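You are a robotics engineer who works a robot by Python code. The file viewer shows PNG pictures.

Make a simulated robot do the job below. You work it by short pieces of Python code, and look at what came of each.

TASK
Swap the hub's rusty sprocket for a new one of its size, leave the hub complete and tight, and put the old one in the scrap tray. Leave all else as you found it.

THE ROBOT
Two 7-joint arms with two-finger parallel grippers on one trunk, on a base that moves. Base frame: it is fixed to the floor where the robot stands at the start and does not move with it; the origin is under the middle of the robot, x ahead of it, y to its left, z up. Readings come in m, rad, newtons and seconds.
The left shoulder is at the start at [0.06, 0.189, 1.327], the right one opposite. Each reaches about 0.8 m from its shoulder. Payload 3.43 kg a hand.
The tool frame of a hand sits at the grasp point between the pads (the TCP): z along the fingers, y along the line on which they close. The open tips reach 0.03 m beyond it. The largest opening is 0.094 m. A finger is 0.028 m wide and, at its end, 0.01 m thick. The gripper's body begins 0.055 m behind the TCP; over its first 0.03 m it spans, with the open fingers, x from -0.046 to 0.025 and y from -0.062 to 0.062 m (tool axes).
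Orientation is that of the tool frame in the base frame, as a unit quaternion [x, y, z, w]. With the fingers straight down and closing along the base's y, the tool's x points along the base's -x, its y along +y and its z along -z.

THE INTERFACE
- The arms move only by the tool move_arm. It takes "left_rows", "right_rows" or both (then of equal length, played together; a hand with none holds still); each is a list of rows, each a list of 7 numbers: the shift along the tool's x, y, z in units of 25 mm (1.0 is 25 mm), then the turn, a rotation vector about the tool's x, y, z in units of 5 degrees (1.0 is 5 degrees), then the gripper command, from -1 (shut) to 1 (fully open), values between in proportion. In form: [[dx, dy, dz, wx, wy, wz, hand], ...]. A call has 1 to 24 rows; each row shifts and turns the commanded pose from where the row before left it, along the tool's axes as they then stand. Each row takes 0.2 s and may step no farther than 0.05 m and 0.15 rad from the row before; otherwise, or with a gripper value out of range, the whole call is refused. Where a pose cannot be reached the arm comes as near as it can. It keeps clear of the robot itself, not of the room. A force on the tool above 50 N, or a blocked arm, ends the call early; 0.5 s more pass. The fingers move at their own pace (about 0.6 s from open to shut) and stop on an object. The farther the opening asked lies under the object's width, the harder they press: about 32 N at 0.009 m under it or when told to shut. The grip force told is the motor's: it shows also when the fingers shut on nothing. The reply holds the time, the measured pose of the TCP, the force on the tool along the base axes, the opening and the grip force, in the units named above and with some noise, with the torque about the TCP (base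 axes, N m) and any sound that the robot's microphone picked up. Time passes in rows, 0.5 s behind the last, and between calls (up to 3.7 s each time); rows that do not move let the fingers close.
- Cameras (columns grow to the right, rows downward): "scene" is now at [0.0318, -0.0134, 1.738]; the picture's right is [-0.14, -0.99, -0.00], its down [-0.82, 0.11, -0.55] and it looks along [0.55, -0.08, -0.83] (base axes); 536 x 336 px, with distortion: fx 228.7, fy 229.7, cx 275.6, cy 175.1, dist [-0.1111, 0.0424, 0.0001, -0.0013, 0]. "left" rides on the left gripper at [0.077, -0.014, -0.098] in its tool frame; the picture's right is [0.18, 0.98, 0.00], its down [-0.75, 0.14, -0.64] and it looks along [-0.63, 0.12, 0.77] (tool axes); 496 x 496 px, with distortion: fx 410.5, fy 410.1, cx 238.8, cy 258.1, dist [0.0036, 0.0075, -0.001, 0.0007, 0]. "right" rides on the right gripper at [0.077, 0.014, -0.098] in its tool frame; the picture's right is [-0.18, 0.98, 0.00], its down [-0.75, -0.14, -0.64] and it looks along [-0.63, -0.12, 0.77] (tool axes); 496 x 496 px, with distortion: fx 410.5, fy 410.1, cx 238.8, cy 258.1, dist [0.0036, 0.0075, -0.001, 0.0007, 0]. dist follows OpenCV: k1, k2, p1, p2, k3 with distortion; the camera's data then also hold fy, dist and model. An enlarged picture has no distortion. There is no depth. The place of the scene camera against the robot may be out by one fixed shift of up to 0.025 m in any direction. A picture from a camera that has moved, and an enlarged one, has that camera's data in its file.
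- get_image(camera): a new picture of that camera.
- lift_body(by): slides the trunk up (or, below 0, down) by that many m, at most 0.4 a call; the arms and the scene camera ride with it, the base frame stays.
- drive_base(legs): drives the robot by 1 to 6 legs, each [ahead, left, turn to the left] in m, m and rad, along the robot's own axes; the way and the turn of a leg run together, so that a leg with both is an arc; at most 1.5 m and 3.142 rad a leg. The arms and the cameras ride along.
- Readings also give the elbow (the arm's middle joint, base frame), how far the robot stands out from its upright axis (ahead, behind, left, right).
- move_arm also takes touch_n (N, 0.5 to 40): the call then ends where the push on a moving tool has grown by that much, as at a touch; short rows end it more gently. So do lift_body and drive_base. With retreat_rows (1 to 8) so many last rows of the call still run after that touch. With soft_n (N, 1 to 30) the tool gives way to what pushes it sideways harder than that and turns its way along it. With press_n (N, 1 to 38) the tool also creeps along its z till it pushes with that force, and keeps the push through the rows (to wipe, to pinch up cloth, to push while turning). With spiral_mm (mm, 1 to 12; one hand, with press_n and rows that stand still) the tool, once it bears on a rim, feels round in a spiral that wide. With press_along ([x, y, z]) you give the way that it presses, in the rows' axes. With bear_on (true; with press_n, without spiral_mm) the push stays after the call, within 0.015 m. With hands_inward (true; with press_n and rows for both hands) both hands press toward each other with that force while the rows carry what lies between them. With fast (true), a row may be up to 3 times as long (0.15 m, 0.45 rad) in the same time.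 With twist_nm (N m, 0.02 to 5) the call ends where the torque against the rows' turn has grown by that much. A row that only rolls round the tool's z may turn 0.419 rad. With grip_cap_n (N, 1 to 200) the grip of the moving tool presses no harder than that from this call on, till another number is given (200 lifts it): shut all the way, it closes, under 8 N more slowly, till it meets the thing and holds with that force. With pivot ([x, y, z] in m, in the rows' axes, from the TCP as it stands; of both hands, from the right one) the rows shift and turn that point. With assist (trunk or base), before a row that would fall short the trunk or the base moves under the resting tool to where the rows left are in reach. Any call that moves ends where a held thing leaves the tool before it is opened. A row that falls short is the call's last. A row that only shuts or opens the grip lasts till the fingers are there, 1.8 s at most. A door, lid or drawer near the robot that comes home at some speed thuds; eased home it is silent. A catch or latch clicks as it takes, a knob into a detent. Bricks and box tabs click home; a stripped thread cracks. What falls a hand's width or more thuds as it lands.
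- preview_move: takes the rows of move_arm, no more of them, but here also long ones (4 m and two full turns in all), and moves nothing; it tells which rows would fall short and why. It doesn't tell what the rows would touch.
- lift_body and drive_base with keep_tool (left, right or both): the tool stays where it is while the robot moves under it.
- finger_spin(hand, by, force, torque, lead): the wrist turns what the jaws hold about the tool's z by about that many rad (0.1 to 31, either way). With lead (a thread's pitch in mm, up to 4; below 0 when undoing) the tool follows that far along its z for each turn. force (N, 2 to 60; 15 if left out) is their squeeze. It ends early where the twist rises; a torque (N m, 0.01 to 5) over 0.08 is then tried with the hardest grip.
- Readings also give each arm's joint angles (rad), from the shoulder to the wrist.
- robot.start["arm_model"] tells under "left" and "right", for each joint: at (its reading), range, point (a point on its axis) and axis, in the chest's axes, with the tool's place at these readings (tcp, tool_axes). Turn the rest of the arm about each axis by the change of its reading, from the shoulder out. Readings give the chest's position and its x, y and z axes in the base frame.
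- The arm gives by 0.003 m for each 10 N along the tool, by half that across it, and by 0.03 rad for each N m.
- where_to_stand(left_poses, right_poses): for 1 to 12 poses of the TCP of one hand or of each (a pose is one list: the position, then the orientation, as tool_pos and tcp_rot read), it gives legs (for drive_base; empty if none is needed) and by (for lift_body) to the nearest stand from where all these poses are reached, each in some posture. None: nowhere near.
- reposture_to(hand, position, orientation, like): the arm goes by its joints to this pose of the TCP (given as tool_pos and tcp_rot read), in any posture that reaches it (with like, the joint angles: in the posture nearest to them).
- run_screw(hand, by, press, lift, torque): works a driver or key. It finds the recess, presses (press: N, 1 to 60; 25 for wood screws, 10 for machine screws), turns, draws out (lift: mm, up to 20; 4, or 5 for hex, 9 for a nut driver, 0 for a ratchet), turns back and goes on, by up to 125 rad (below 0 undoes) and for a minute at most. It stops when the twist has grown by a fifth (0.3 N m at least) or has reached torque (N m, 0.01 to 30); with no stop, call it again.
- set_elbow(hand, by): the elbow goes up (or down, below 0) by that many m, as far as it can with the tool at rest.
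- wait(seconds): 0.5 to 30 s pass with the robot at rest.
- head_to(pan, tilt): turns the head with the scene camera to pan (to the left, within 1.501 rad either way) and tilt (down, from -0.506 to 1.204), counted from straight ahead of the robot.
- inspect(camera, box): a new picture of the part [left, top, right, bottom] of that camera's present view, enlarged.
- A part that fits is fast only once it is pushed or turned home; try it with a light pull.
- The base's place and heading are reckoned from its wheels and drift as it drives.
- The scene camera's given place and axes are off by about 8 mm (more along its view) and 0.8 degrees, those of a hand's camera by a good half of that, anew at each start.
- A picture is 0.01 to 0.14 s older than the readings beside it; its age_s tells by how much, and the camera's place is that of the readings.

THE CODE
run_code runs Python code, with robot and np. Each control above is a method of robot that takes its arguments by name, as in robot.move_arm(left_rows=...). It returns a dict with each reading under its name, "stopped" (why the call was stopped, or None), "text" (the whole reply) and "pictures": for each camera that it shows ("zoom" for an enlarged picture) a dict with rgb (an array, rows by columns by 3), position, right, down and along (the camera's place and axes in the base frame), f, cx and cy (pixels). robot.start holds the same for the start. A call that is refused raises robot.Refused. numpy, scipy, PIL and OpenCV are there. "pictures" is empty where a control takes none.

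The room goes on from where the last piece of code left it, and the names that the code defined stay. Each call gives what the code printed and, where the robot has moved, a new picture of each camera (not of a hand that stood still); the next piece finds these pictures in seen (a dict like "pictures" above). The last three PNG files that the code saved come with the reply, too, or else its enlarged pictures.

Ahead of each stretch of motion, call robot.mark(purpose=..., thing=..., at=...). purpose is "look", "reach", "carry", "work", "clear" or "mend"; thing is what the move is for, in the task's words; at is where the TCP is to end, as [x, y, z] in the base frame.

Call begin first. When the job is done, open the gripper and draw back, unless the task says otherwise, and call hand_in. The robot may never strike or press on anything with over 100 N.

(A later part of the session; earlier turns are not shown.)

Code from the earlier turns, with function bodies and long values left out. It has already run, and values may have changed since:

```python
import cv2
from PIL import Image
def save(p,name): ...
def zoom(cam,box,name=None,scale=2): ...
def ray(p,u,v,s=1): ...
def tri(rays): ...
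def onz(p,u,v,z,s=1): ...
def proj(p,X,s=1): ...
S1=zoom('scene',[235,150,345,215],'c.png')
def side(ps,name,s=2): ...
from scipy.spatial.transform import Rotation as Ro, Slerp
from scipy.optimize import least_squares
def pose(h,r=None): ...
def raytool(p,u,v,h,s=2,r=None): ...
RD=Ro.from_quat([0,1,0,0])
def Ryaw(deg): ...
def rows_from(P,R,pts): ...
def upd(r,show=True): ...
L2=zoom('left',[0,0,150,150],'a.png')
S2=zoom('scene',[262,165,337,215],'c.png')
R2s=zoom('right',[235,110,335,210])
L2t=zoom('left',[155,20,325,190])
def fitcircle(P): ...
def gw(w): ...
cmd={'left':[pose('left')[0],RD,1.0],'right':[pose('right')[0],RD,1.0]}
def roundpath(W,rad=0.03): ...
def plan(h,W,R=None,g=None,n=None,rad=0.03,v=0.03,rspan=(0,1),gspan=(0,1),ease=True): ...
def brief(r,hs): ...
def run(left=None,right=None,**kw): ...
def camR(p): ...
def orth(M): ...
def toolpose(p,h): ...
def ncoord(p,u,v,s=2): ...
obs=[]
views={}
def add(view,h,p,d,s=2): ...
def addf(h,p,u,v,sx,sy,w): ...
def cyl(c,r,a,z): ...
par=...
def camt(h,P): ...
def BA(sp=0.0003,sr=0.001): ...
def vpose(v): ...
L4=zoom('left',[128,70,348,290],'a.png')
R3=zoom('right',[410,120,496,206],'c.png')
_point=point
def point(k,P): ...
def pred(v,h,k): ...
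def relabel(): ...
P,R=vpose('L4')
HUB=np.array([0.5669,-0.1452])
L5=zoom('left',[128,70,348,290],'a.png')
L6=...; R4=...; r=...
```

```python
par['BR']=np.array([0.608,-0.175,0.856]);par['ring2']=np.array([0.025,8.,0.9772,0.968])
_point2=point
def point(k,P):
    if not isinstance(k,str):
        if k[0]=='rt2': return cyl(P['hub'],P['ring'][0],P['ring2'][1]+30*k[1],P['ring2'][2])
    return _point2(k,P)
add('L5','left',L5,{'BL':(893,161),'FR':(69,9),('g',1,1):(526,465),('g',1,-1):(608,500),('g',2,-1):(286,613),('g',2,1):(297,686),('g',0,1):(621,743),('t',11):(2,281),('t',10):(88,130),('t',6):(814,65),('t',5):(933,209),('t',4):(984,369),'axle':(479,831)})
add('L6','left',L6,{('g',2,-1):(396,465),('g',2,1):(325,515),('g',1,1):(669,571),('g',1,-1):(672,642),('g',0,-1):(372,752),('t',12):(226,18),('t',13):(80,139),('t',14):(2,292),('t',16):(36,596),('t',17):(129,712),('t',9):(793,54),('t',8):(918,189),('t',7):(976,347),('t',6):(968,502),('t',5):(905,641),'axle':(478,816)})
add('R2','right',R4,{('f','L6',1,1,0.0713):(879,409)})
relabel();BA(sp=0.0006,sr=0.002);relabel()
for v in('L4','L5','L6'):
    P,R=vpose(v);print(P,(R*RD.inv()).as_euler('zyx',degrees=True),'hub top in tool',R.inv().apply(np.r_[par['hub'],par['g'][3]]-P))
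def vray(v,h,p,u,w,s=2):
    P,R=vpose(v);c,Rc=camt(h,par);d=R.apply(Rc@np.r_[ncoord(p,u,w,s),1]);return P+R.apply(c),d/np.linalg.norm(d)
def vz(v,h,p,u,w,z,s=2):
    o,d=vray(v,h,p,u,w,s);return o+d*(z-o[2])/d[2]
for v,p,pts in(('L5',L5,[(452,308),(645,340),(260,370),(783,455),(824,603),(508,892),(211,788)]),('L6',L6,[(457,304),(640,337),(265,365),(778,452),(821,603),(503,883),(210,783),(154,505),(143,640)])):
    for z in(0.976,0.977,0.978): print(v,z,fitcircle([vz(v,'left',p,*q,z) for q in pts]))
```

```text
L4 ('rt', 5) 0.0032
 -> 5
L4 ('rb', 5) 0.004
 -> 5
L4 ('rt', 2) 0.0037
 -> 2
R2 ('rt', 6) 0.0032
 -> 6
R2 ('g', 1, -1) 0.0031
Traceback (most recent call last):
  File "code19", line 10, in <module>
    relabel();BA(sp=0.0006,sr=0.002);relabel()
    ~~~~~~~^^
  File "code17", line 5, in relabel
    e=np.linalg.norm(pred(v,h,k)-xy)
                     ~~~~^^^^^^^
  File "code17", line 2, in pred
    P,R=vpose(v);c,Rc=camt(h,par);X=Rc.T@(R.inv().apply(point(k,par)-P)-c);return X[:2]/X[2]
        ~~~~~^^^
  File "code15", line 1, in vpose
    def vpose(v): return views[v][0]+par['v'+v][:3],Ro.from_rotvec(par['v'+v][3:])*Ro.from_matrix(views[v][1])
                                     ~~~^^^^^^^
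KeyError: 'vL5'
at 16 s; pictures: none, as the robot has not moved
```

```python
_add=add
def add(view,h,p,d,s=2):
    _add(view,h,p,d,s);par.setdefault('v'+view,np.zeros(6))
for v in views: par.setdefault('v'+v,np.zeros(6))
par.pop('BR');par.pop('ring2')
obs[:]=[o for o in obs if not(not isinstance(o[2],str) and o[2][0] in('rt','rb') and o[0]=='L4' and o[2][1] in (2,9))]
BA(sp=0.0006,sr=0.002);relabel()
for v in('L4','L5','L6'):
    P,R=vpose(v);print(P,(R*RD.inv()).as_euler('zyx',degrees=True),'hub top in tool',R.inv().apply(np.r_[par['hub'],par['g'][3]]-P))
def vray(v,h,p,u,w,s=2):
    P,R=vpose(v);c,Rc=camt(h,par);d=R.apply(Rc@np.r_[ncoord(p,u,w,s),1]);return P+R.apply(c),d/np.linalg.norm(d)
def vz(v,h,p,u,w,z,s=2):
    o,d=vray(v,h,p,u,w,s);return o+d*(z-o[2])/d[2]
for v,p,pts in(('L5',L5,[(452,308),(645,340),(260,370),(783,455),(824,603),(508,892),(211,788)]),('L6',L6,[(457,304),(640,337),(265,365),(778,452),(821,603),(503,883),(210,783),(154,505),(143,640)])):
    for z in(0.976,0.977,0.978): print(v,z,fitcircle([vz(v,'left',p,*q,z) for q in pts]))
```

```text
rms 1.012721023452482 max 5.570175100024024
left [-0.0028  0.0013  0.0056 -0.0014  0.0023 -0.0024] +- [0.0004 0.0002 0.0005 0.0012 0.0016 0.0013]
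right [ 0.0001  0.0001  0.0017 -0.002  -0.0004 -0.0046] +- [0.0005 0.0005 0.0006 0.0025 0.0026 0.0018]
fin [0.0008 0.0137] +- [0.0002 0.0001]
hub [ 0.5677 -0.1449] +- [0.0004 0.0003]
t [0.0402 0.1528 0.9543] +- [0.0001 0.0894 0.0006]
g [ 0.0142 10.2426 12.7378  0.9765] +- [0.     0.1318 0.0984 0.0006]
axle [0.9986] +- [0.0006]
FR [ 0.5382 -0.1868  0.8564] +- [0.0005 0.0004 0.001 ]
FL [ 0.5255 -0.1155  0.8562] +- [0.0005 0.0004 0.0011]
new [ 0.5665 -0.2821  0.2903  0.8692] +- [0.0005 0.0005 0.1208 0.0008]
l [ 0.0148 10.2698  9.3826  0.8749] +- [0.0001 0.2746 0.2613 0.0008]
vL2 [ 0.0012  0.0001  0.0008 -0.0013 -0.0009 -0.0002] +- [0.0005 0.0004 0.0005 0.0015 0.0014 0.0014]
vR2 [ 0.0001  0.0003 -0.0005  0.0008 -0.0003 -0.0003] +- [0.0005 0.0005 0.0005 0.0019 0.0019 0.0016]
vL3 [-0.0006  0.0007  0.0005  0.0002 -0.0004  0.0012] +- [0.0003 0.0003 0.0003 0.0013 0.0013 0.0012]
BL [ 0.5966 -0.103   0.8561] +- [0.0008 0.0004 0.0018]
ring [ 0.025  10.3607  0.9763  0.9669] +- [0.0001 0.1495 0.0006 0.0006]
vL4 [ 0.0007  0.0002 -0.0003  0.0006 -0.0012  0.0029] +- [0.0003 0.0003 0.0003 0.0013 0.0014 0.0014]
vL5 [-0.0007 -0.0011  0.0002 -0.0004  0.0021 -0.0015] +- [0.0003 0.0003 0.0003 0.0012 0.0014 0.0014]
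vL6 [-0.0005 -0.0003 -0.0007  0.0002  0.0013 -0.0003] +- [0.0003 0.0004 0.0003 0.0015 0.0016 0.0013]
L4 ('rt', 5) 0.003
 -> 5
L4 ('rb', 5) 0.0039
 -> 5
R2 ('rt', 6) 0.0031
 -> 6
[ 0.5688 -0.1447  0.9972] [-34.7503  -0.1846   0.0564] hub top in tool [ 0.0009 -0.0008  0.0207]
[ 0.5685 -0.1454  0.9971] [-35.3462  -0.1626  -0.3592] hub top in tool [0.001  0.     0.0206]
[ 0.5682 -0.1446  0.999 ] [22.8047 -0.3953  0.0175] hub top in tool [0.0007 0.     0.0225]
L5 0.976 (array([ 0.5678, -0.1452]), np.float64(0.025081405426062308), np.float64(0.00014015738597306112))
L5 0.977 (array([ 0.5672, -0.1449]), np.float64(0.024859225368554637), np.float64(0.00013891582173269047))
L5 0.978 (array([ 0.5666, -0.1446]), np.float64(0.024637045311048367), np.float64(0.0001376742574923191))
L6 0.976 (array([ 0.5683, -0.1447]), np.float64(0.02514111823223007), np.float64(0.00023562594653827744))
L6 0.977 (array([ 0.5678, -0.145 ]), np.float64(0.024922038906060092), np.float64(0.0002335727055837526))
L6 0.978 (array([ 0.5672, -0.1454]), np.float64(0.02470295957989108), np.float64(0.00023151946462923305))
at 16 s; pictures: none, as the robot has not moved
```

```python
robot.mark(purpose='work',thing="hub's lockring",at=[0.568,-0.145,1.003])
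r=upd(robot.finger_spin(hand='left',by=-12.57,force=25,torque=1.0,lead=-1.5),False);brief(r,['left'])
L7=zoom('left',[128,70,348,290],'b.png');print(toolpose(L7,'left')[0])
R5=zoom('right',[410,120,496,206],'c.png')
```

```text
t 46.8 stopped: None
left pos [ 0.5693 -0.1453  1.0045] cmd [ 0.5669 -0.1452  0.9965] ypr [23.32 -0.26  0.99] F [-0.1, 0.2, -0.7] T [0.01, -0.02, -0.01] w 0.0717 gf 0.0 q [-0.616, 1.035, 0.36, 1.077, -0.026, 0.675, 1.045]
  > left_mean force: [-0.14, -0.51, -2.44]
  > right_mean force: [-0.15, 0.12, -0.17]
  > fingers rolled: -12.566
  > strokes: 6
  chest [0.1034, -0.053, 1.3272]
[ 0.5686 -0.1448  1.0039]
at 47 s; pictures: scene, left, b.png, c.png
```

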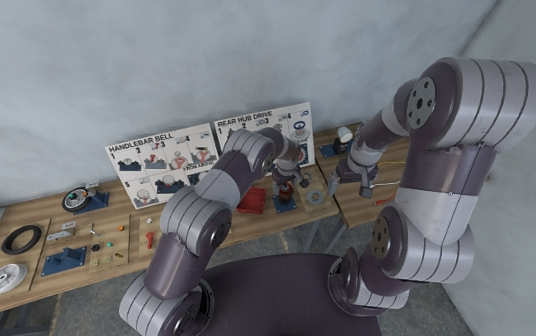

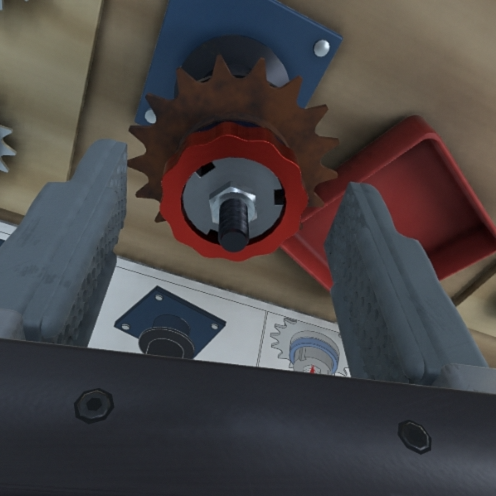

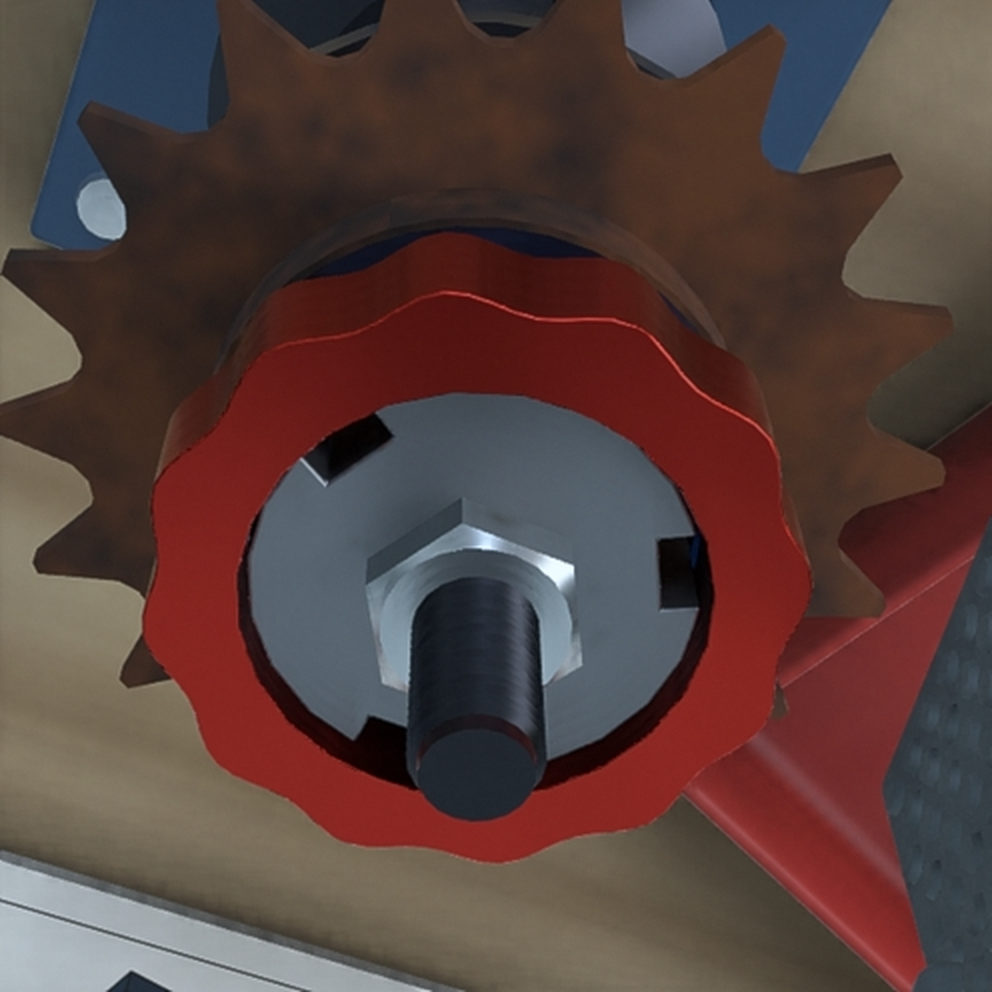

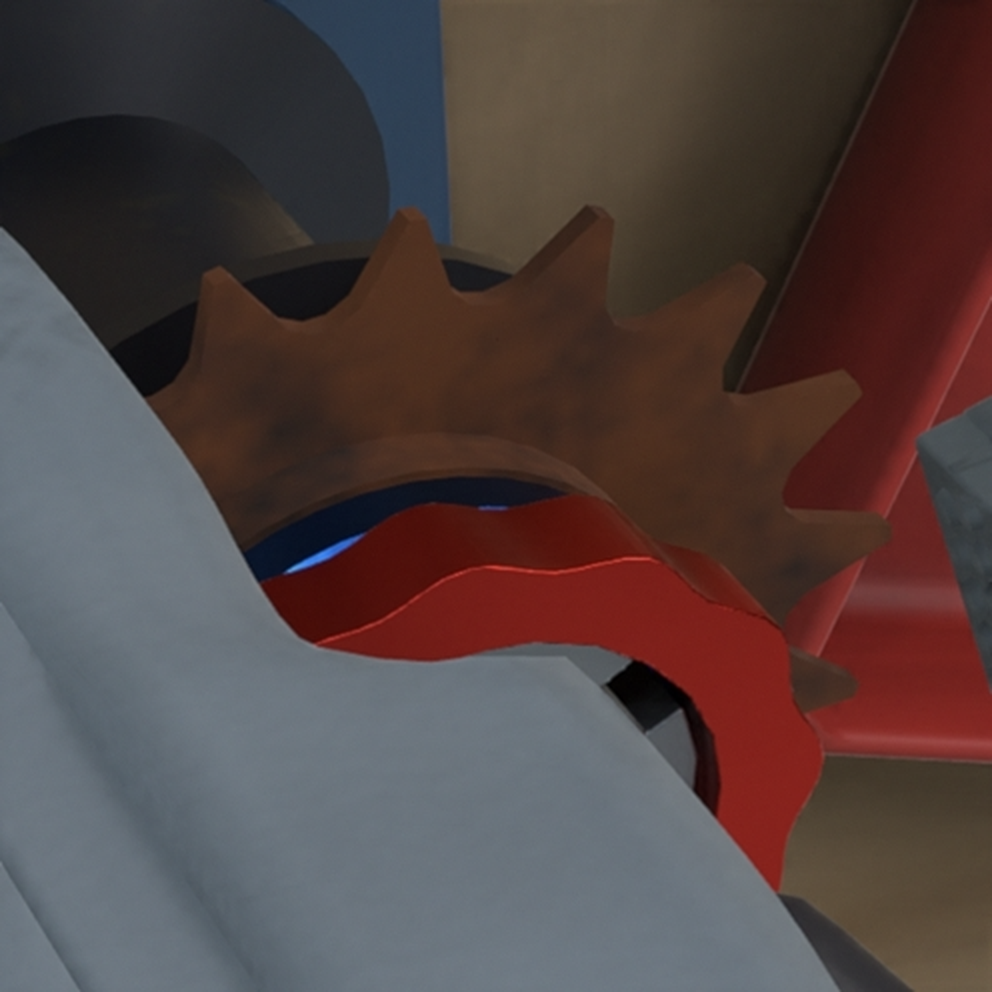

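```python
def BAq(**k):
    import io,contextlib
    f=io.StringIO()
    with contextlib.redirect_stdout(f): BA(sp=0.0006,sr=0.002)
    print('\n'.join(l for l in f.getvalue().split('\n') if l.split(' ')[0] in('rms','left','right','hub','g','t','new','l','fin')))
def vinfo(v):
    P,R=vpose(v);print(v,P,(R*RD.inv()).as_euler('zyx',degrees=True).round(2),'hub top in tool',R.inv().apply(np.r_[par['hub'],par['g'][3]]-P))
add('L7','left',L7,{'BR':(101,209),('g',2,-1):(395,435),('g',2,1):(326,485),('g',1,1):(659,538),('g',1,-1):(661,608),('g',0,-1):(370,715),('t',13):(82,117),('t',14):(4,267),('t',16):(35,566),('t',17):(125,680),('t',9):(777,37),('t',8):(897,168),('t',7):(952,322),('t',6):(944,473),('t',5):(883,609),'axle':(476,773)})
par['BR']=np.array([0.609,-0.174,0.856])
add('R2','right',R5,{('f','L7',1,1,0.0715):(916,439)})
BAq();relabel();vinfo('L7')
for z in(0.978,0.979,0.980): print(z,fitcircle([vz('L7','left',L7,*q,z) for q in [(452,292),(632,324),(263,355),(769,436),(809,590),(498,862),(208,765),(155,490),(144,628)]]))
```

```text
rms 1.0095432649454852 max 5.555995991028059
left [-0.003   0.0015  0.0061 -0.0011  0.0015 -0.0021] +- [0.0004 0.0002 0.0005 0.0011 0.0015 0.0013]
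right [-0.0001 -0.      0.0022 -0.0021 -0.0014 -0.0048] +- [0.0005 0.0005 0.0005 0.0025 0.0026 0.0018]
fin [0.0006 0.0137] +- [0.0002 0.0001]
hub [ 0.5682 -0.1448] +- [0.0004 0.0003]
t [0.0403 0.161  0.9538] +- [0.0001 0.0868 0.0006]
g [ 0.0142 10.2371 12.7537  0.9759] +- [0.     0.1223 0.0881 0.0006]
new [ 0.5671 -0.2821  0.3038  0.8688] +- [0.0005 0.0005 0.1198 0.0008]
l [ 0.0149 10.2756  9.383   0.8745] +- [0.0001 0.274  0.2611 0.0008]
L4 ('rt', 5) 0.003
 -> 5
L4 ('rb', 5) 0.0039
 -> 5
R2 ('rt', 6) 0.0032
 -> 6
L7 [ 0.5681 -0.1451  1.004 ] [23.36 -0.18  1.16] hub top in tool [ 0.     -0.0002  0.0281]
0.978 (array([ 0.5686, -0.1447]), np.float64(0.02508251603472514), np.float64(0.00024350473918341269))
0.979 (array([ 0.5681, -0.145 ]), np.float64(0.02486748814970882), np.float64(0.00024141721698320615))
0.98 (array([ 0.5676, -0.1454]), np.float64(0.024652460264682863), np.float64(0.000239329694783024))
at 47 s; pictures: none, as the robot has not moved
```

```python
P,R=vpose('L7');cmd['left']=[P,R,gw(0.0715)]
HUB=par['hub'].copy()
robot.mark(purpose='work',thing="hub's lockring",at=[0.568,-0.145,1.003])
r=run(left=plan('left',[[*HUB,0.998]],R=Ryaw(23),g=gw(0.058),n=3))
r=upd(robot.finger_spin(hand='left',by=-18.85,force=25,torque=1.0,lead=-1.0),False);brief(r,['left'])
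L8=zoom('left',[128,70,348,290],'b.png');print(toolpose(L8,'left')[0])
R6=zoom('right',[410,120,496,206],'c.png')
```

```text
t 47.7 stopped: None
left pos [ 0.5681 -0.1445  0.9968] cmd [ 0.5682 -0.1448  0.998 ] ypr [23.07 -0.25 -0.07] F [0.5, -0.6, -0.1] T [0.04, 0.02, -0.01] w 0.0577 gf 0.1 q [-0.609, 1.042, 0.37, 1.079, -0.002, 0.644, 1.011]
  > left joints allow a turn about the tool's z of: [4.014, -1.92]
  chest [0.1036, -0.0531, 1.3272]
t 59.2 stopped: it has come off its thread and is still held
left pos [ 0.5686 -0.1458  1.0047] cmd [ 0.5682 -0.1448  0.998 ] ypr [113.16   0.16  -0.03] F [-0.8, -0.1, 0.9] T [-0.02, -0.02, 0.0] w 0.0474 gf 24.0 q [-0.607, 1.021, 0.384, 1.073, 0.005, 0.661, 2.576]
  > fingers rolled: -4.712
  > strokes: 3
  > stopped: it has come off its thread and is still held
  chest [0.1035, -0.0532, 1.3272]
[ 0.5692 -0.1431  1.0047]
at 59 s; pictures: scene, left, b.png, c.png
```

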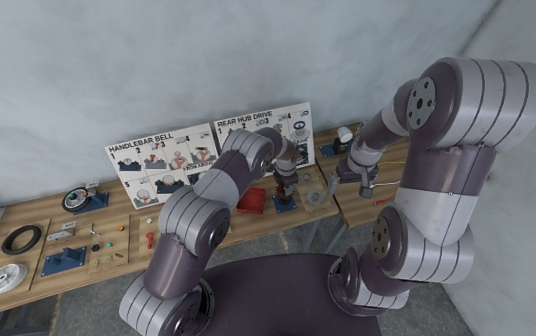

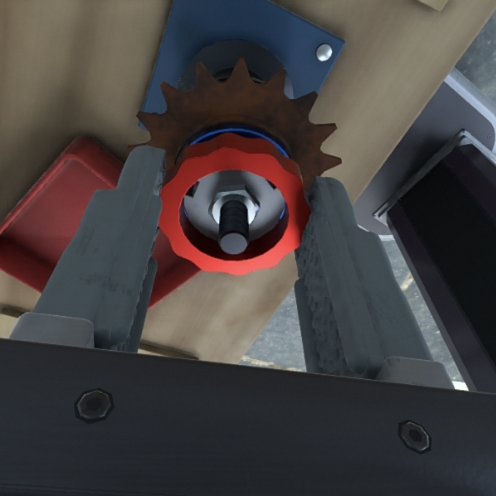

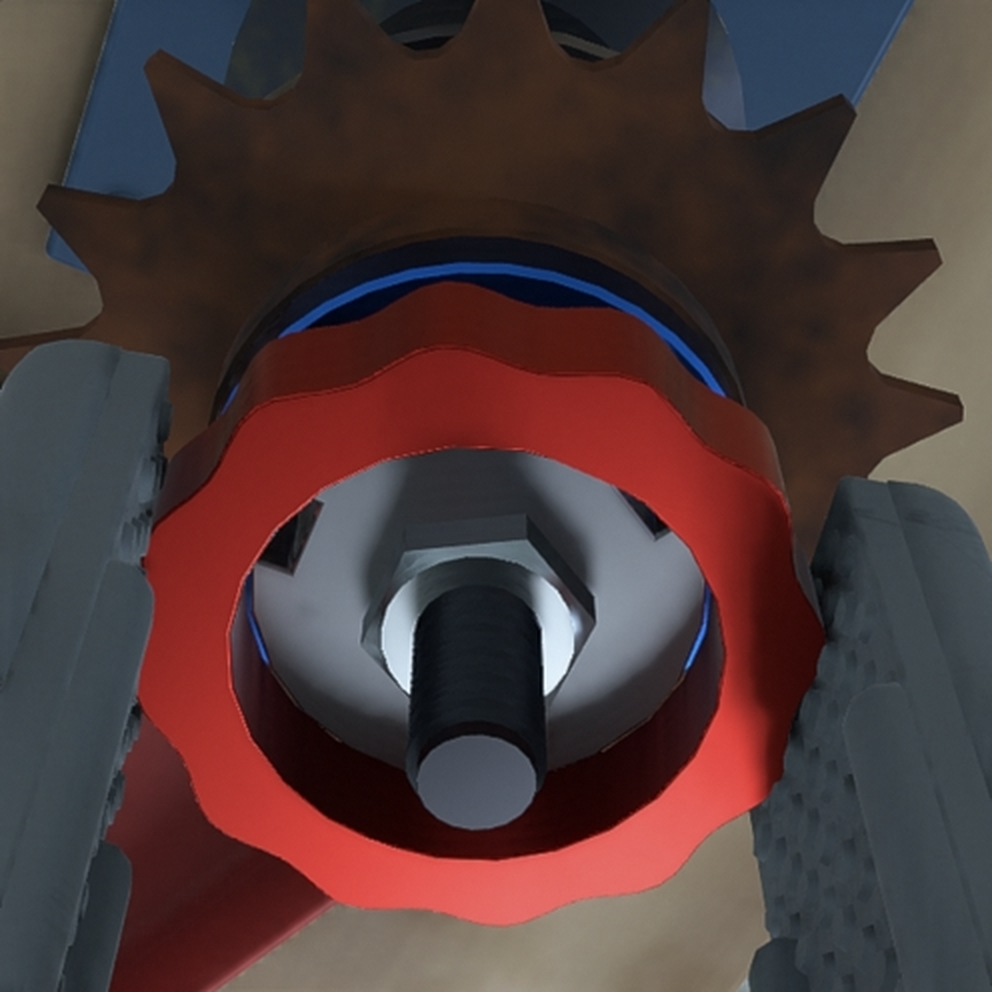

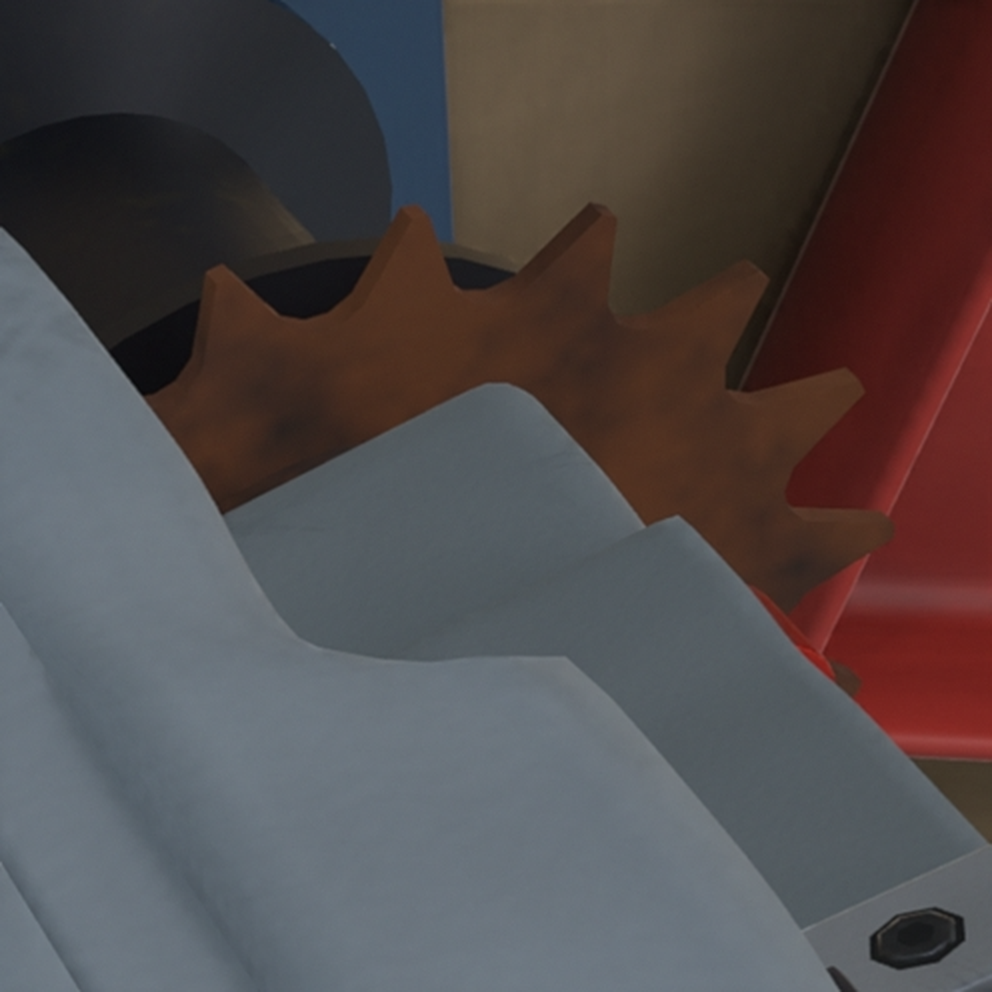

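```python
add('L8','left',L8,{('g',0,-1):(322,503),('g',0,1):(292,575),('g',2,-1):(658,541),('t',16):(152,59),('t',17):(41,203),('t',12):(849,110),('t',11):(939,257),('t',10):(961,414),'axle':(476,781)})
relabel();BAq();vinfo('L8')
# scene camera correction from known points
sp=[('FR',(467,551)),('FL',(258,610)),('BL',(195,423)),('axle',(342,268))]
X=[point(k,par) for k,_ in sp]+[np.r_[par['new'][:2],par['l'][3]]];U=[u for _,u in sp]+[(741,419)]
def rs(x):
    Rm=Ro.from_rotvec(x[3:]).as_matrix()@camR(S2);o=[]
    for P,u in zip(X,U):
        q=Rm.T@(P-S2['position']-x[:3]);o+=list((q[:2]/q[2]-ncoord(S2,*u))/0.0005)
    return np.r_[o,x[:3]/0.015,x[3:]/0.014]
s=least_squares(rs,np.zeros(6));SC=s.x;print(SC,s.fun.round(1))
def scfix(p):
    q=dict(p);Rm=Ro.from_rotvec(SC[3:]).as_matrix()@camR(p);q['position']=p['position']+SC[:3];q['right'],q['down'],q['along']=Rm.T;return q
def vfix(v,h,p):
    q=dict(p);P,R=vpose(v);c,Rc=camt(h,par);q['position']=P+R.apply(c);q['right'],q['down'],q['along']=(R.as_matrix()@Rc).T;return q
def ortho(p,z,xr,yr,res=0.0006,grid=0.05):
    xs=np.arange(xr[1],xr[0],-res);ys=np.arange(yr[1],yr[0],-res);Y,Xx=np.meshgrid(ys,xs)
    uv=proj(p,np.c_[Xx.ravel(),Y.ravel(),np.full(Xx.size,z)]).reshape(*Xx.shape,2).astype(np.float32)
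    im=cv2.remap(np.asarray(p['rgb']).astype(np.uint8),uv[...,0],uv[...,1],cv2.INTER_CUBIC).copy()
    if grid:
        for x in np.arange(np.ceil(xr[0]/grid)*grid,xr[1],grid):
            j=int((xr[1]-x)/res);cv2.line(im,(0,j),(im.shape[1],j),(0,255,0),1);cv2.putText(im,'%.2f'%x,(2,j-2),0,0.5,(255,255,0),1)
        for y in np.arange(np.ceil(yr[0]/grid)*grid,yr[1],grid):
            j=int((yr[1]-y)/res);cv2.line(im,(j,0),(j,im.shape[0]),(0,255,0),1);cv2.putText(im,'%.2f'%y,(j+2,14),0,0.5,(255,255,0),1)
    return im
Image.fromarray(ortho(scfix(S1),0.848,(0.38,0.78),(-0.45,0.15))).save('a.png')
L2f=vfix('L2','left',L2t)
for z in(0.87,0.875,0.88): print(z,[onz(L2f,u-992,v,z,2) for u,v in[(1275,50),(1935,380),(1620,955),(1038,715)]])
print([onz(L2f,u-992,v,0.851,2) for u,v in[(1090,645),(1600,862)]])
```

```text
L4 ('rt', 5) 0.003
 -> 5
L4 ('rb', 5) 0.0039
 -> 5
R2 ('rt', 6) 0.0032
 -> 6
L8 ('g', 0, -1) 0.0172
L8 ('g', 0, 1) 0.0185
L8 ('g', 2, -1) 0.0196
L8 ('t', 16) 0.118
 -> 17
L8 ('t', 17) 0.1138
 -> 0
L8 ('t', 12) 0.0888
 -> 13
L8 ('t', 11) 0.0754
 -> 12
L8 ('t', 10) 0.067
 -> 11
L8 axle 0.0204
rms 1.0452447727538843 max 5.573188772079641
left [-0.0031  0.0015  0.0062 -0.001   0.0017 -0.0022] +- [0.0003 0.0002 0.0005 0.001  0.0015 0.0013]
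right [-0.0001 -0.0001  0.0023 -0.0027 -0.0017 -0.005 ] +- [0.0004 0.0005 0.0005 0.0025 0.0026 0.0018]
fin [0.0006 0.0137] +- [0.0002 0.0001]
hub [ 0.5683 -0.1446] +- [0.0003 0.0003]
t [0.0402 0.1507 0.954 ] +- [0.0001 0.0854 0.0005]
g [ 0.0142 10.1746 12.8348  0.9762] +- [0.     0.1201 0.0857 0.0005]
new [ 0.5671 -0.2818  0.2958  0.8691] +- [0.0004 0.0004 0.1194 0.0007]
l [ 0.0148 10.2671  9.3832  0.8747] +- [0.0001 0.2737 0.261  0.0007]
L8 [ 0.5687 -0.1449  1.0035] [113.07   0.17  -0.09] hub top in tool [-0.0005  0.0001  0.0274]
[-0.0154  0.0089  0.0247  0.0039  0.0054  0.0175] [ 0.2  0.2 -0.2  0.5 -0.1 -0.2  0.1 -0.1 -0.  -0.4 -1.   0.6  1.6  0.3
  0.4  1.2]
0.87 [array([ 0.5229, -0.0434,  0.87  ]), array([0.5503, 0.0685, 0.87  ]), array([0.663 , 0.0416, 0.87  ]), array([ 0.635 , -0.0709,  0.87  ])]
0.875 [array([ 0.5219, -0.0432,  0.875 ]), array([0.5489, 0.0673, 0.875 ]), array([0.6602, 0.0408, 0.875 ]), array([ 0.6326, -0.0704,  0.875 ])]
0.88 [array([ 0.5209, -0.043 ,  0.88  ]), array([0.5476, 0.0661, 0.88  ]), array([0.6575, 0.0399, 0.88  ]), array([ 0.6303, -0.0699,  0.88  ])]
[array([ 0.6287, -0.0645,  0.851 ]), array([0.654 , 0.0365, 0.851 ])]
at 59 s; pictures: a.png
```

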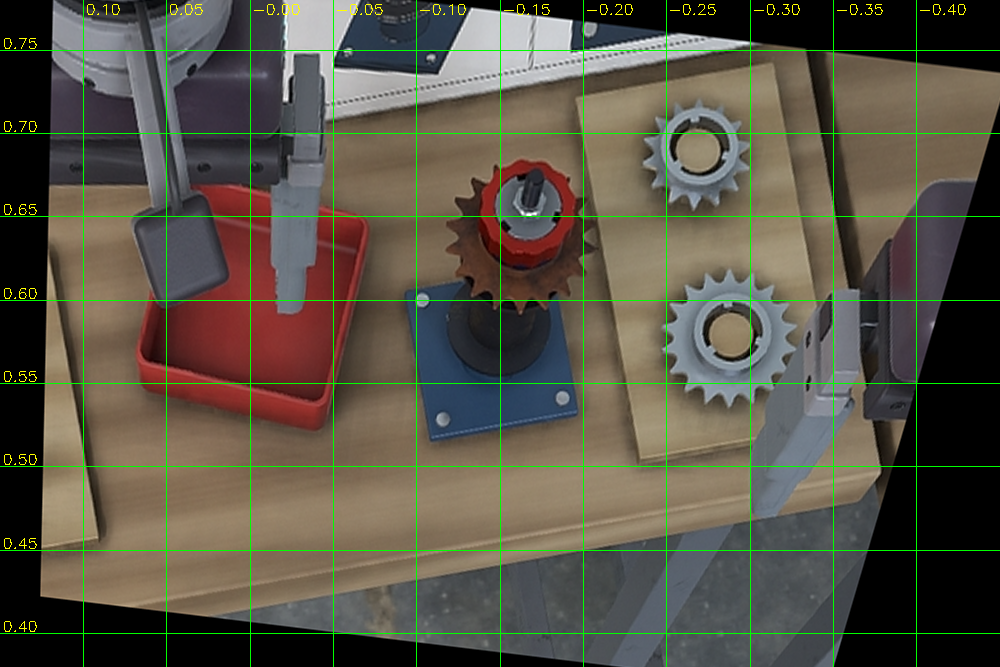

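```python
P,R=vpose('L8');cmd['left']=[P,R,gw(0.040)]
P,R=vpose('R2');cmd['right']=[P,R,1.0]
HUB=par['hub'].copy()
def hold(h,n,pl=None): 
    e=pl[-1] if pl else tuple(cmd[h]);return [e]*n
Pl=cmd['left'][0]
# slow straight start off the hub, then on in one flow
up=[(Pl+[0,0,dz],cmd['left'][1],cmd['left'][2]) for dz in(0.002,0.006,0.013,0.024)]
pts,s=roundpath([Pl+[0,0,0.024],Pl+[0,0,0.095],[0.53,0.22,1.11]],0.055)
sp_=np.r_[np.linspace(0.016,0.04,5),[0.04]*5,np.linspace(0.037,0.006,5)];u=np.cumsum(sp_)/sp_.sum()
pl=up+[(np.array([np.interp(x*s[-1],s,pts[:,k]) for k in range(3)]),cmd['left'][1],cmd['left'][2]) for x in u]
pl=pl+hold('left',24-len(pl),pl)
pr=hold('right',10)+plan('right',[[*HUB,1.10],[*HUB,1.015]],R=Ryaw(0),g=gw(0.058),n=14,rad=0.06)
print([round(float(np.linalg.norm(a[0]-b[0])),3) for a,b in zip(pl,pr)],max(np.linalg.norm(np.diff([p[0] for p in pl],axis=0),axis=1)))
pv=robot.preview_move(left_rows=rows_from(*cmd['left'][:2],pl),right_rows=rows_from(*cmd['right'][:2],pr))['text'];print(pv)
if 'every row' in pv:
    robot.mark(purpose='carry',thing="hub's lockring",at=[0.53,0.22,1.11])
    r=run(left=pl,right=pr)
    R7=zoom('right',[138,40,358,260],'a.png')
```

```text
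[0.285, 0.282, 0.278, 0.271, 0.262, 0.252, 0.249, 0.263, 0.29, 0.32, 0.348, 0.37, 0.387, 0.401, 0.409, 0.41, 0.404, 0.392, 0.38, 0.372, 0.372, 0.375, 0.378, 0.379] 0.037372950529743876
every row is in reach
t 65.1 stopped: None
left pos [0.5267 0.2197 1.1087] cmd [0.53 0.22 1.11] ypr [113.16   0.06  -0.1 ] F [-0.2, -0.1, -0.3] T [-0.01, 0.02, -0.01] w 0.0474 gf 23.7 q [0.222, 0.389, 0.576, 1.674, 0.009, 0.501, 1.744]
right pos [ 0.5673 -0.1426  1.0169] cmd [ 0.5683 -0.1446  1.015 ] ypr [-0.11  0.   -0.23] F [0.0, 0.7, 0.0] T [0.04, 0.0, -0.03] w 0.0578 gf 0.1 q [-0.236, 0.826, 0.372, 1.552, -0.009, 0.391, 0.248]
  > left joints allow a turn about the tool's z of: [4.712, -1.222]
  > right joints allow a turn about the tool's z of: [2.618, -3.142]
  chest [0.1062, -0.0516, 1.327]
at 65 s; pictures: scene, right, left, a.png
```

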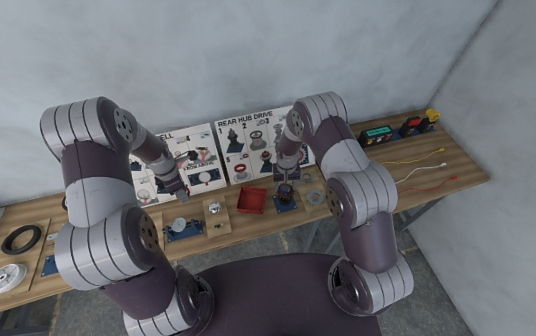

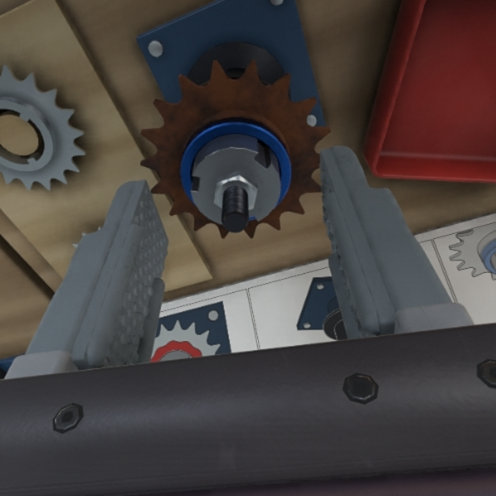

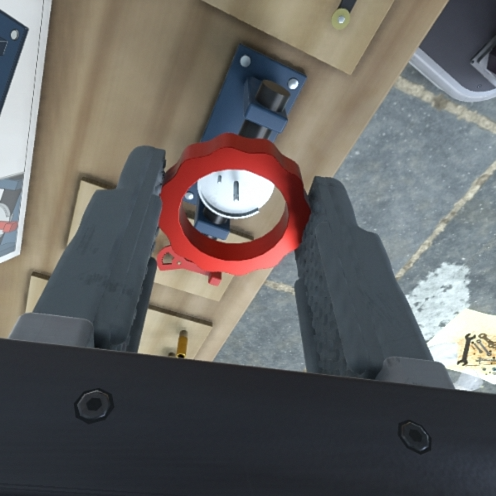

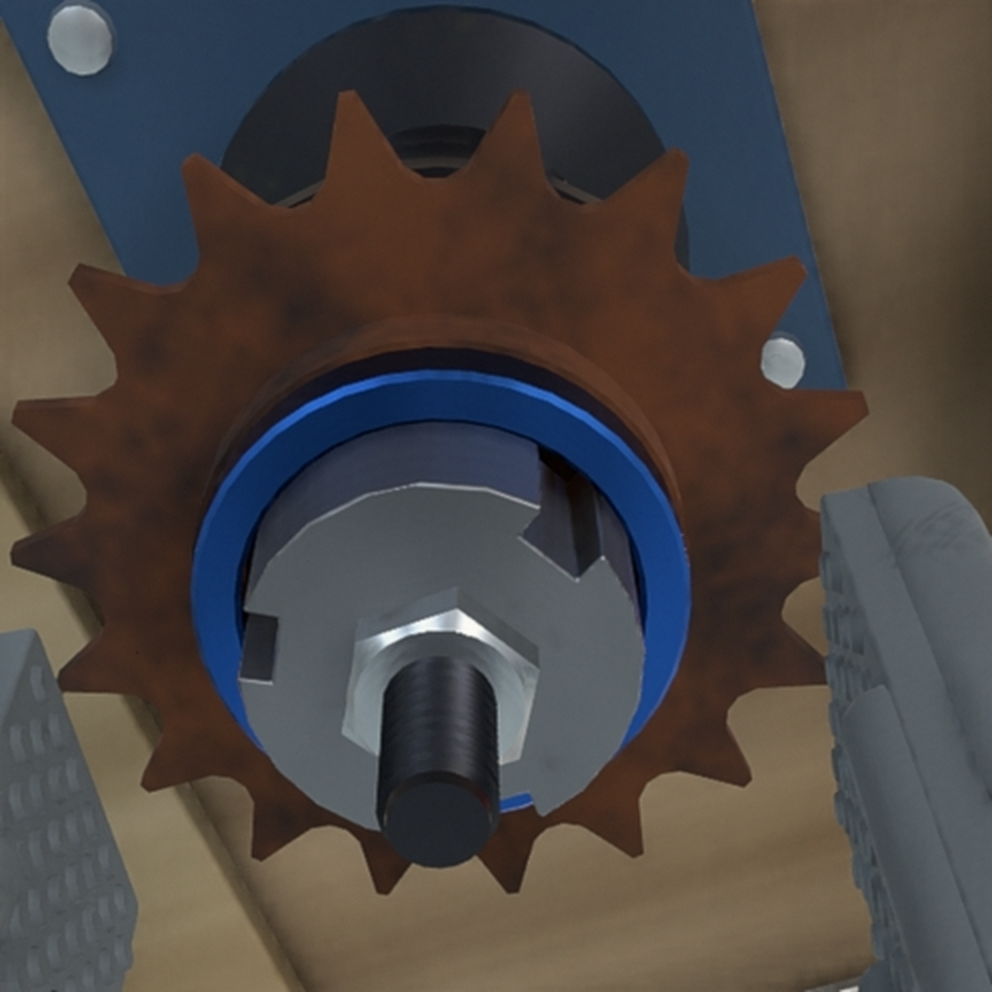

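```python
add('R7','right',R7,{'FR':(79,41),'BL':(783,364),('g',1,1):(520,536),('g',1,-1):(577,580),('g',2,-1):(278,617),('g',2,1):(273,683),('g',0,1):(533,792),
('t',9):(347,97),('t',10):(188,164),('t',11):(74,275),('t',12):(15,413),('t',13):(12,557),('t',14):(59,685),('t',15):(145,789),('t',16):(256,859),('t',17):(383,894),('t',0):(513,892),('t',1):(637,855),('t',2):(746,782),('t',5):(865,406),('t',6):(800,268),('t',7):(680,159),('t',8):(521,97),'axle':(436,824)})
addf('right',R7,35,628,1,-1,0.058);addf('right',R7,139,911,-1,-1,0.058);addf('right',R7,821,496,1,1,0.058)
R7s=zoom('right',[0,55,145,200],'b.png')
R7z=zoom('right',[175,100,297,222],'a.png')
BAq();relabel();vinfo('R7')
f=vfix('R7','right',R7)
for z in(0.964,0.966,0.968): print(z,fitcircle([onz(f,*q,z,2) for q in[(445,371),(191,590),(691,590),(300,421),(600,424),(215,690),(665,690)]]))
def zat(p,u,v,c,rad,s=2):
    o,d=ray(p,u,v,s);a=d[:2]@d[:2];b=2*d[:2]@(o[:2]-c);cc=(o[:2]-c)@(o[:2]-c)-rad*rad;t=(-b-np.sqrt(b*b-4*a*cc))/2/a;return (o+t*d)[2]
g=vfix('R2','right',R2s)
print('collar',fitcircle([onz(g,*q,par['l'][3],2) for q in[(490,332),(276,515),(683,510),(470,707),(350,388),(620,385)]]),'bore',fitcircle([onz(g,*q,par['l'][3],2) for q in[(490,375),(320,525),(638,505),(470,667),(380,418),(360,625),(590,623)]]))
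for v in(313,341,348,371): print(v,[round(zat(f,445,v,par['hub'],rr),4) for rr in(0.021,0.0215,0.022,0.0225)])
```

```text
rms 1.0401849548610949 max 5.552000462114293
left [-0.0031  0.0015  0.0058 -0.0011  0.0032 -0.002 ] +- [0.0003 0.0002 0.0004 0.001  0.0015 0.0012]
right [-0.0004  0.0002  0.0019 -0.0014  0.0016 -0.0042] +- [0.0004 0.0003 0.0005 0.0017 0.002  0.0013]
fin [0.0007 0.0137] +- [0.0001 0.0001]
hub [ 0.5683 -0.1446] +- [0.0003 0.0002]
t [0.0403 0.1213 0.9541] +- [0.0001 0.0774 0.0005]
g [ 0.0142 10.163  12.829   0.9763] +- [0.     0.1114 0.0809 0.0005]
new [ 0.567  -0.2819  0.2717  0.869 ] +- [0.0004 0.0004 0.1173 0.0007]
l [ 0.0149 10.2455  9.3832  0.8747] +- [0.0001 0.2727 0.2614 0.0007]
L4 ('rb', 5) 0.0039
 -> 5
R2 ('rt', 6) 0.0031
 -> 6
R7 [ 0.5663 -0.143   1.0171] [-0.17  0.03 -0.22] hub top in tool [-0.002  -0.0014  0.0408]
0.964 (array([ 0.5695, -0.1448]), np.float64(0.02223699258845995), np.float64(0.00027682043411568496))
0.966 (array([ 0.5685, -0.1446]), np.float64(0.02193851056549839), np.float64(0.0002731047372722249))
0.968 (array([ 0.5674, -0.1443]), np.float64(0.021640028542554448), np.float64(0.0002693890404287551))
collar (array([ 0.5674, -0.2821]), np.float64(0.022455231104896625), np.float64(0.0002688021768826175)) bore (array([ 0.5672, -0.2818]), np.float64(0.01761864414516585), np.float64(0.00015917183121031935))
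313 [np.float64(0.9501), np.float64(0.9515), np.float64(0.9529), np.float64(0.9543)]
341 [np.float64(0.9567), np.float64(0.9581), np.float64(0.9594), np.float64(0.9607)]
348 [np.float64(0.9583), np.float64(0.9596), np.float64(0.9609), np.float64(0.9622)]
371 [np.float64(0.9634), np.float64(0.9646), np.float64(0.9659), np.float64(0.9672)]
at 65 s; pictures: b.png, a.png
```

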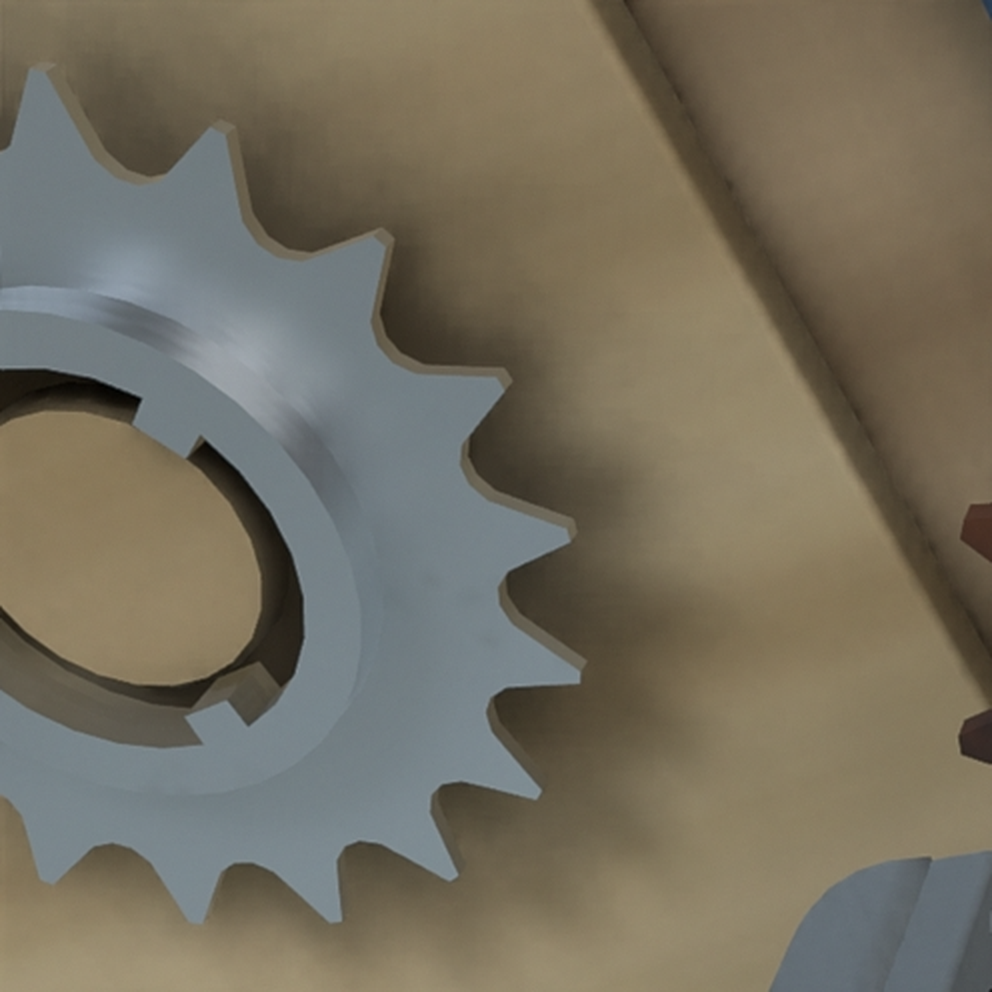

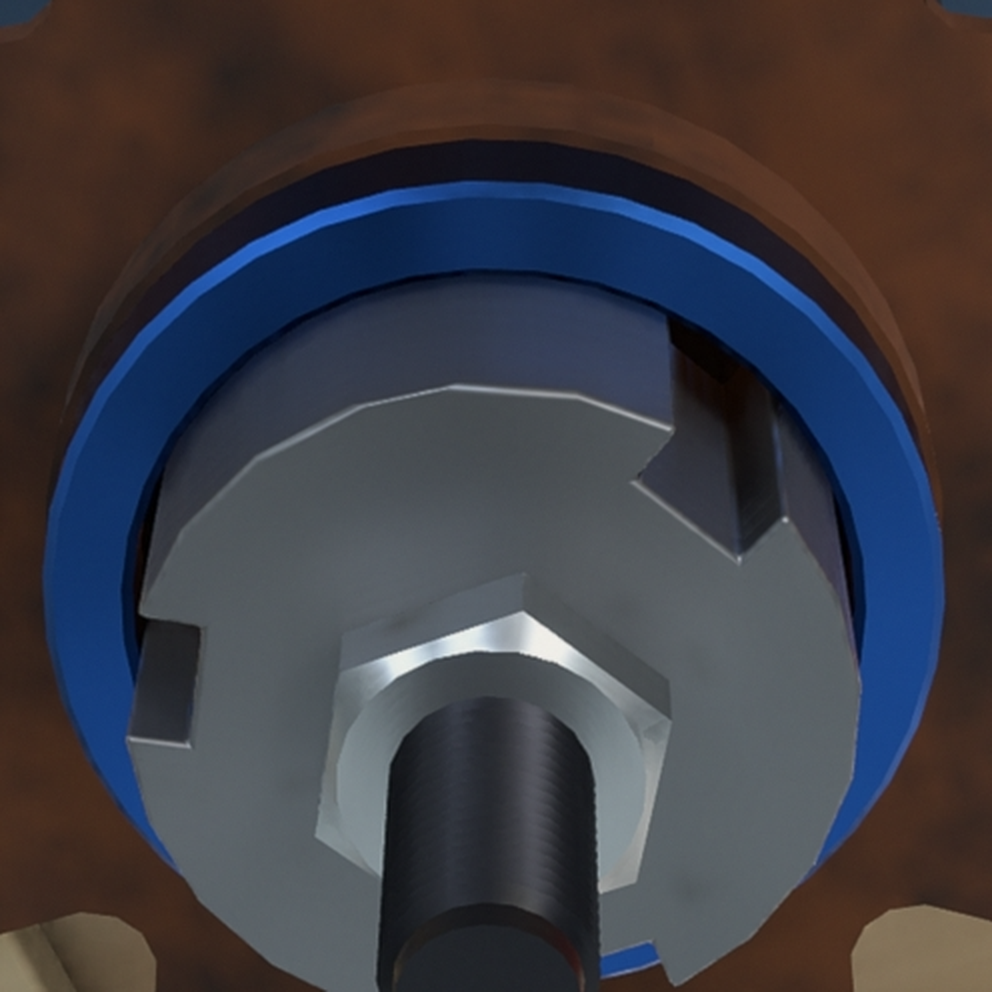

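```python
add('R7','right',R7s,{('l',1,1):(132,422),('l',1,-1):(190,459),('l',0,-1):(186,718),('l',0,1):(229,701),('n',8):(37,70),('n',7):(220,129),('n',6):(382,238),('n',5):(503,383),('n',4):(569,536),('n',3):(579,678),('n',2):(537,795),('n',1):(452,879),('n',0):(335,921),('n',17):(197,922),('n',16):(49,882)})
BAq();relabel()
def rebase(h,v): P,R=vpose(v);cmd[h][0]=P;cmd[h][1]=R
rebase('right','R7');HUB=par['hub'].copy()
robot.mark(purpose='reach',thing="hub's blue spacer",at=[*map(float,HUB),0.9915])
r=run(right=plan('right',[[*HUB,1.003],[*HUB,0.9915]],R=Ryaw(0),g=gw(0.054),n=5,rad=0.012))
R8=zoom('right',[138,70,358,290],'a.png')
```

```text
rms 1.0283327576393089 max 5.550125694015661
left [-0.0031  0.0014  0.0058 -0.0011  0.0034 -0.0021] +- [0.0003 0.0002 0.0004 0.001  0.0014 0.0012]
right [-0.0004  0.0002  0.0019 -0.0014  0.0016 -0.0042] +- [0.0004 0.0003 0.0005 0.0017 0.002  0.0013]
fin [0.0007 0.0137] +- [0.0001 0.0001]
hub [ 0.5683 -0.1446] +- [0.0003 0.0002]
t [0.0402 0.1364 0.9542] +- [0.0001 0.0773 0.0005]
g [ 0.0142 10.1773 12.8288  0.9764] +- [0.     0.1114 0.0809 0.0005]
new [ 0.5669 -0.2819  0.1588  0.8688] +- [0.0004 0.0004 0.0972 0.0006]
l [ 0.0149 10.1437  9.4762  0.8746] +- [0.0001 0.2247 0.2079 0.0006]
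L4 ('rb', 5) 0.0039
 -> 5
R2 ('rt', 6) 0.0031
 -> 6
t 66.4 stopped: None
right pos [ 0.5691 -0.1447  0.9926] cmd [ 0.5683 -0.1446  0.9915] ypr [-0.23 -0.    0.11] F [-0.5, 0.2, 0.2] T [0.04, 0.01, 0.0] w 0.0549 gf 0.1 q [-0.227, 0.897, 0.38, 1.501, 0.012, 0.361, 0.22]
  > right joints allow a turn about the tool's z of: [2.793, -3.142]
  chest [0.1063, -0.0515, 1.327]
at 66 s; pictures: scene, right, a.png
```

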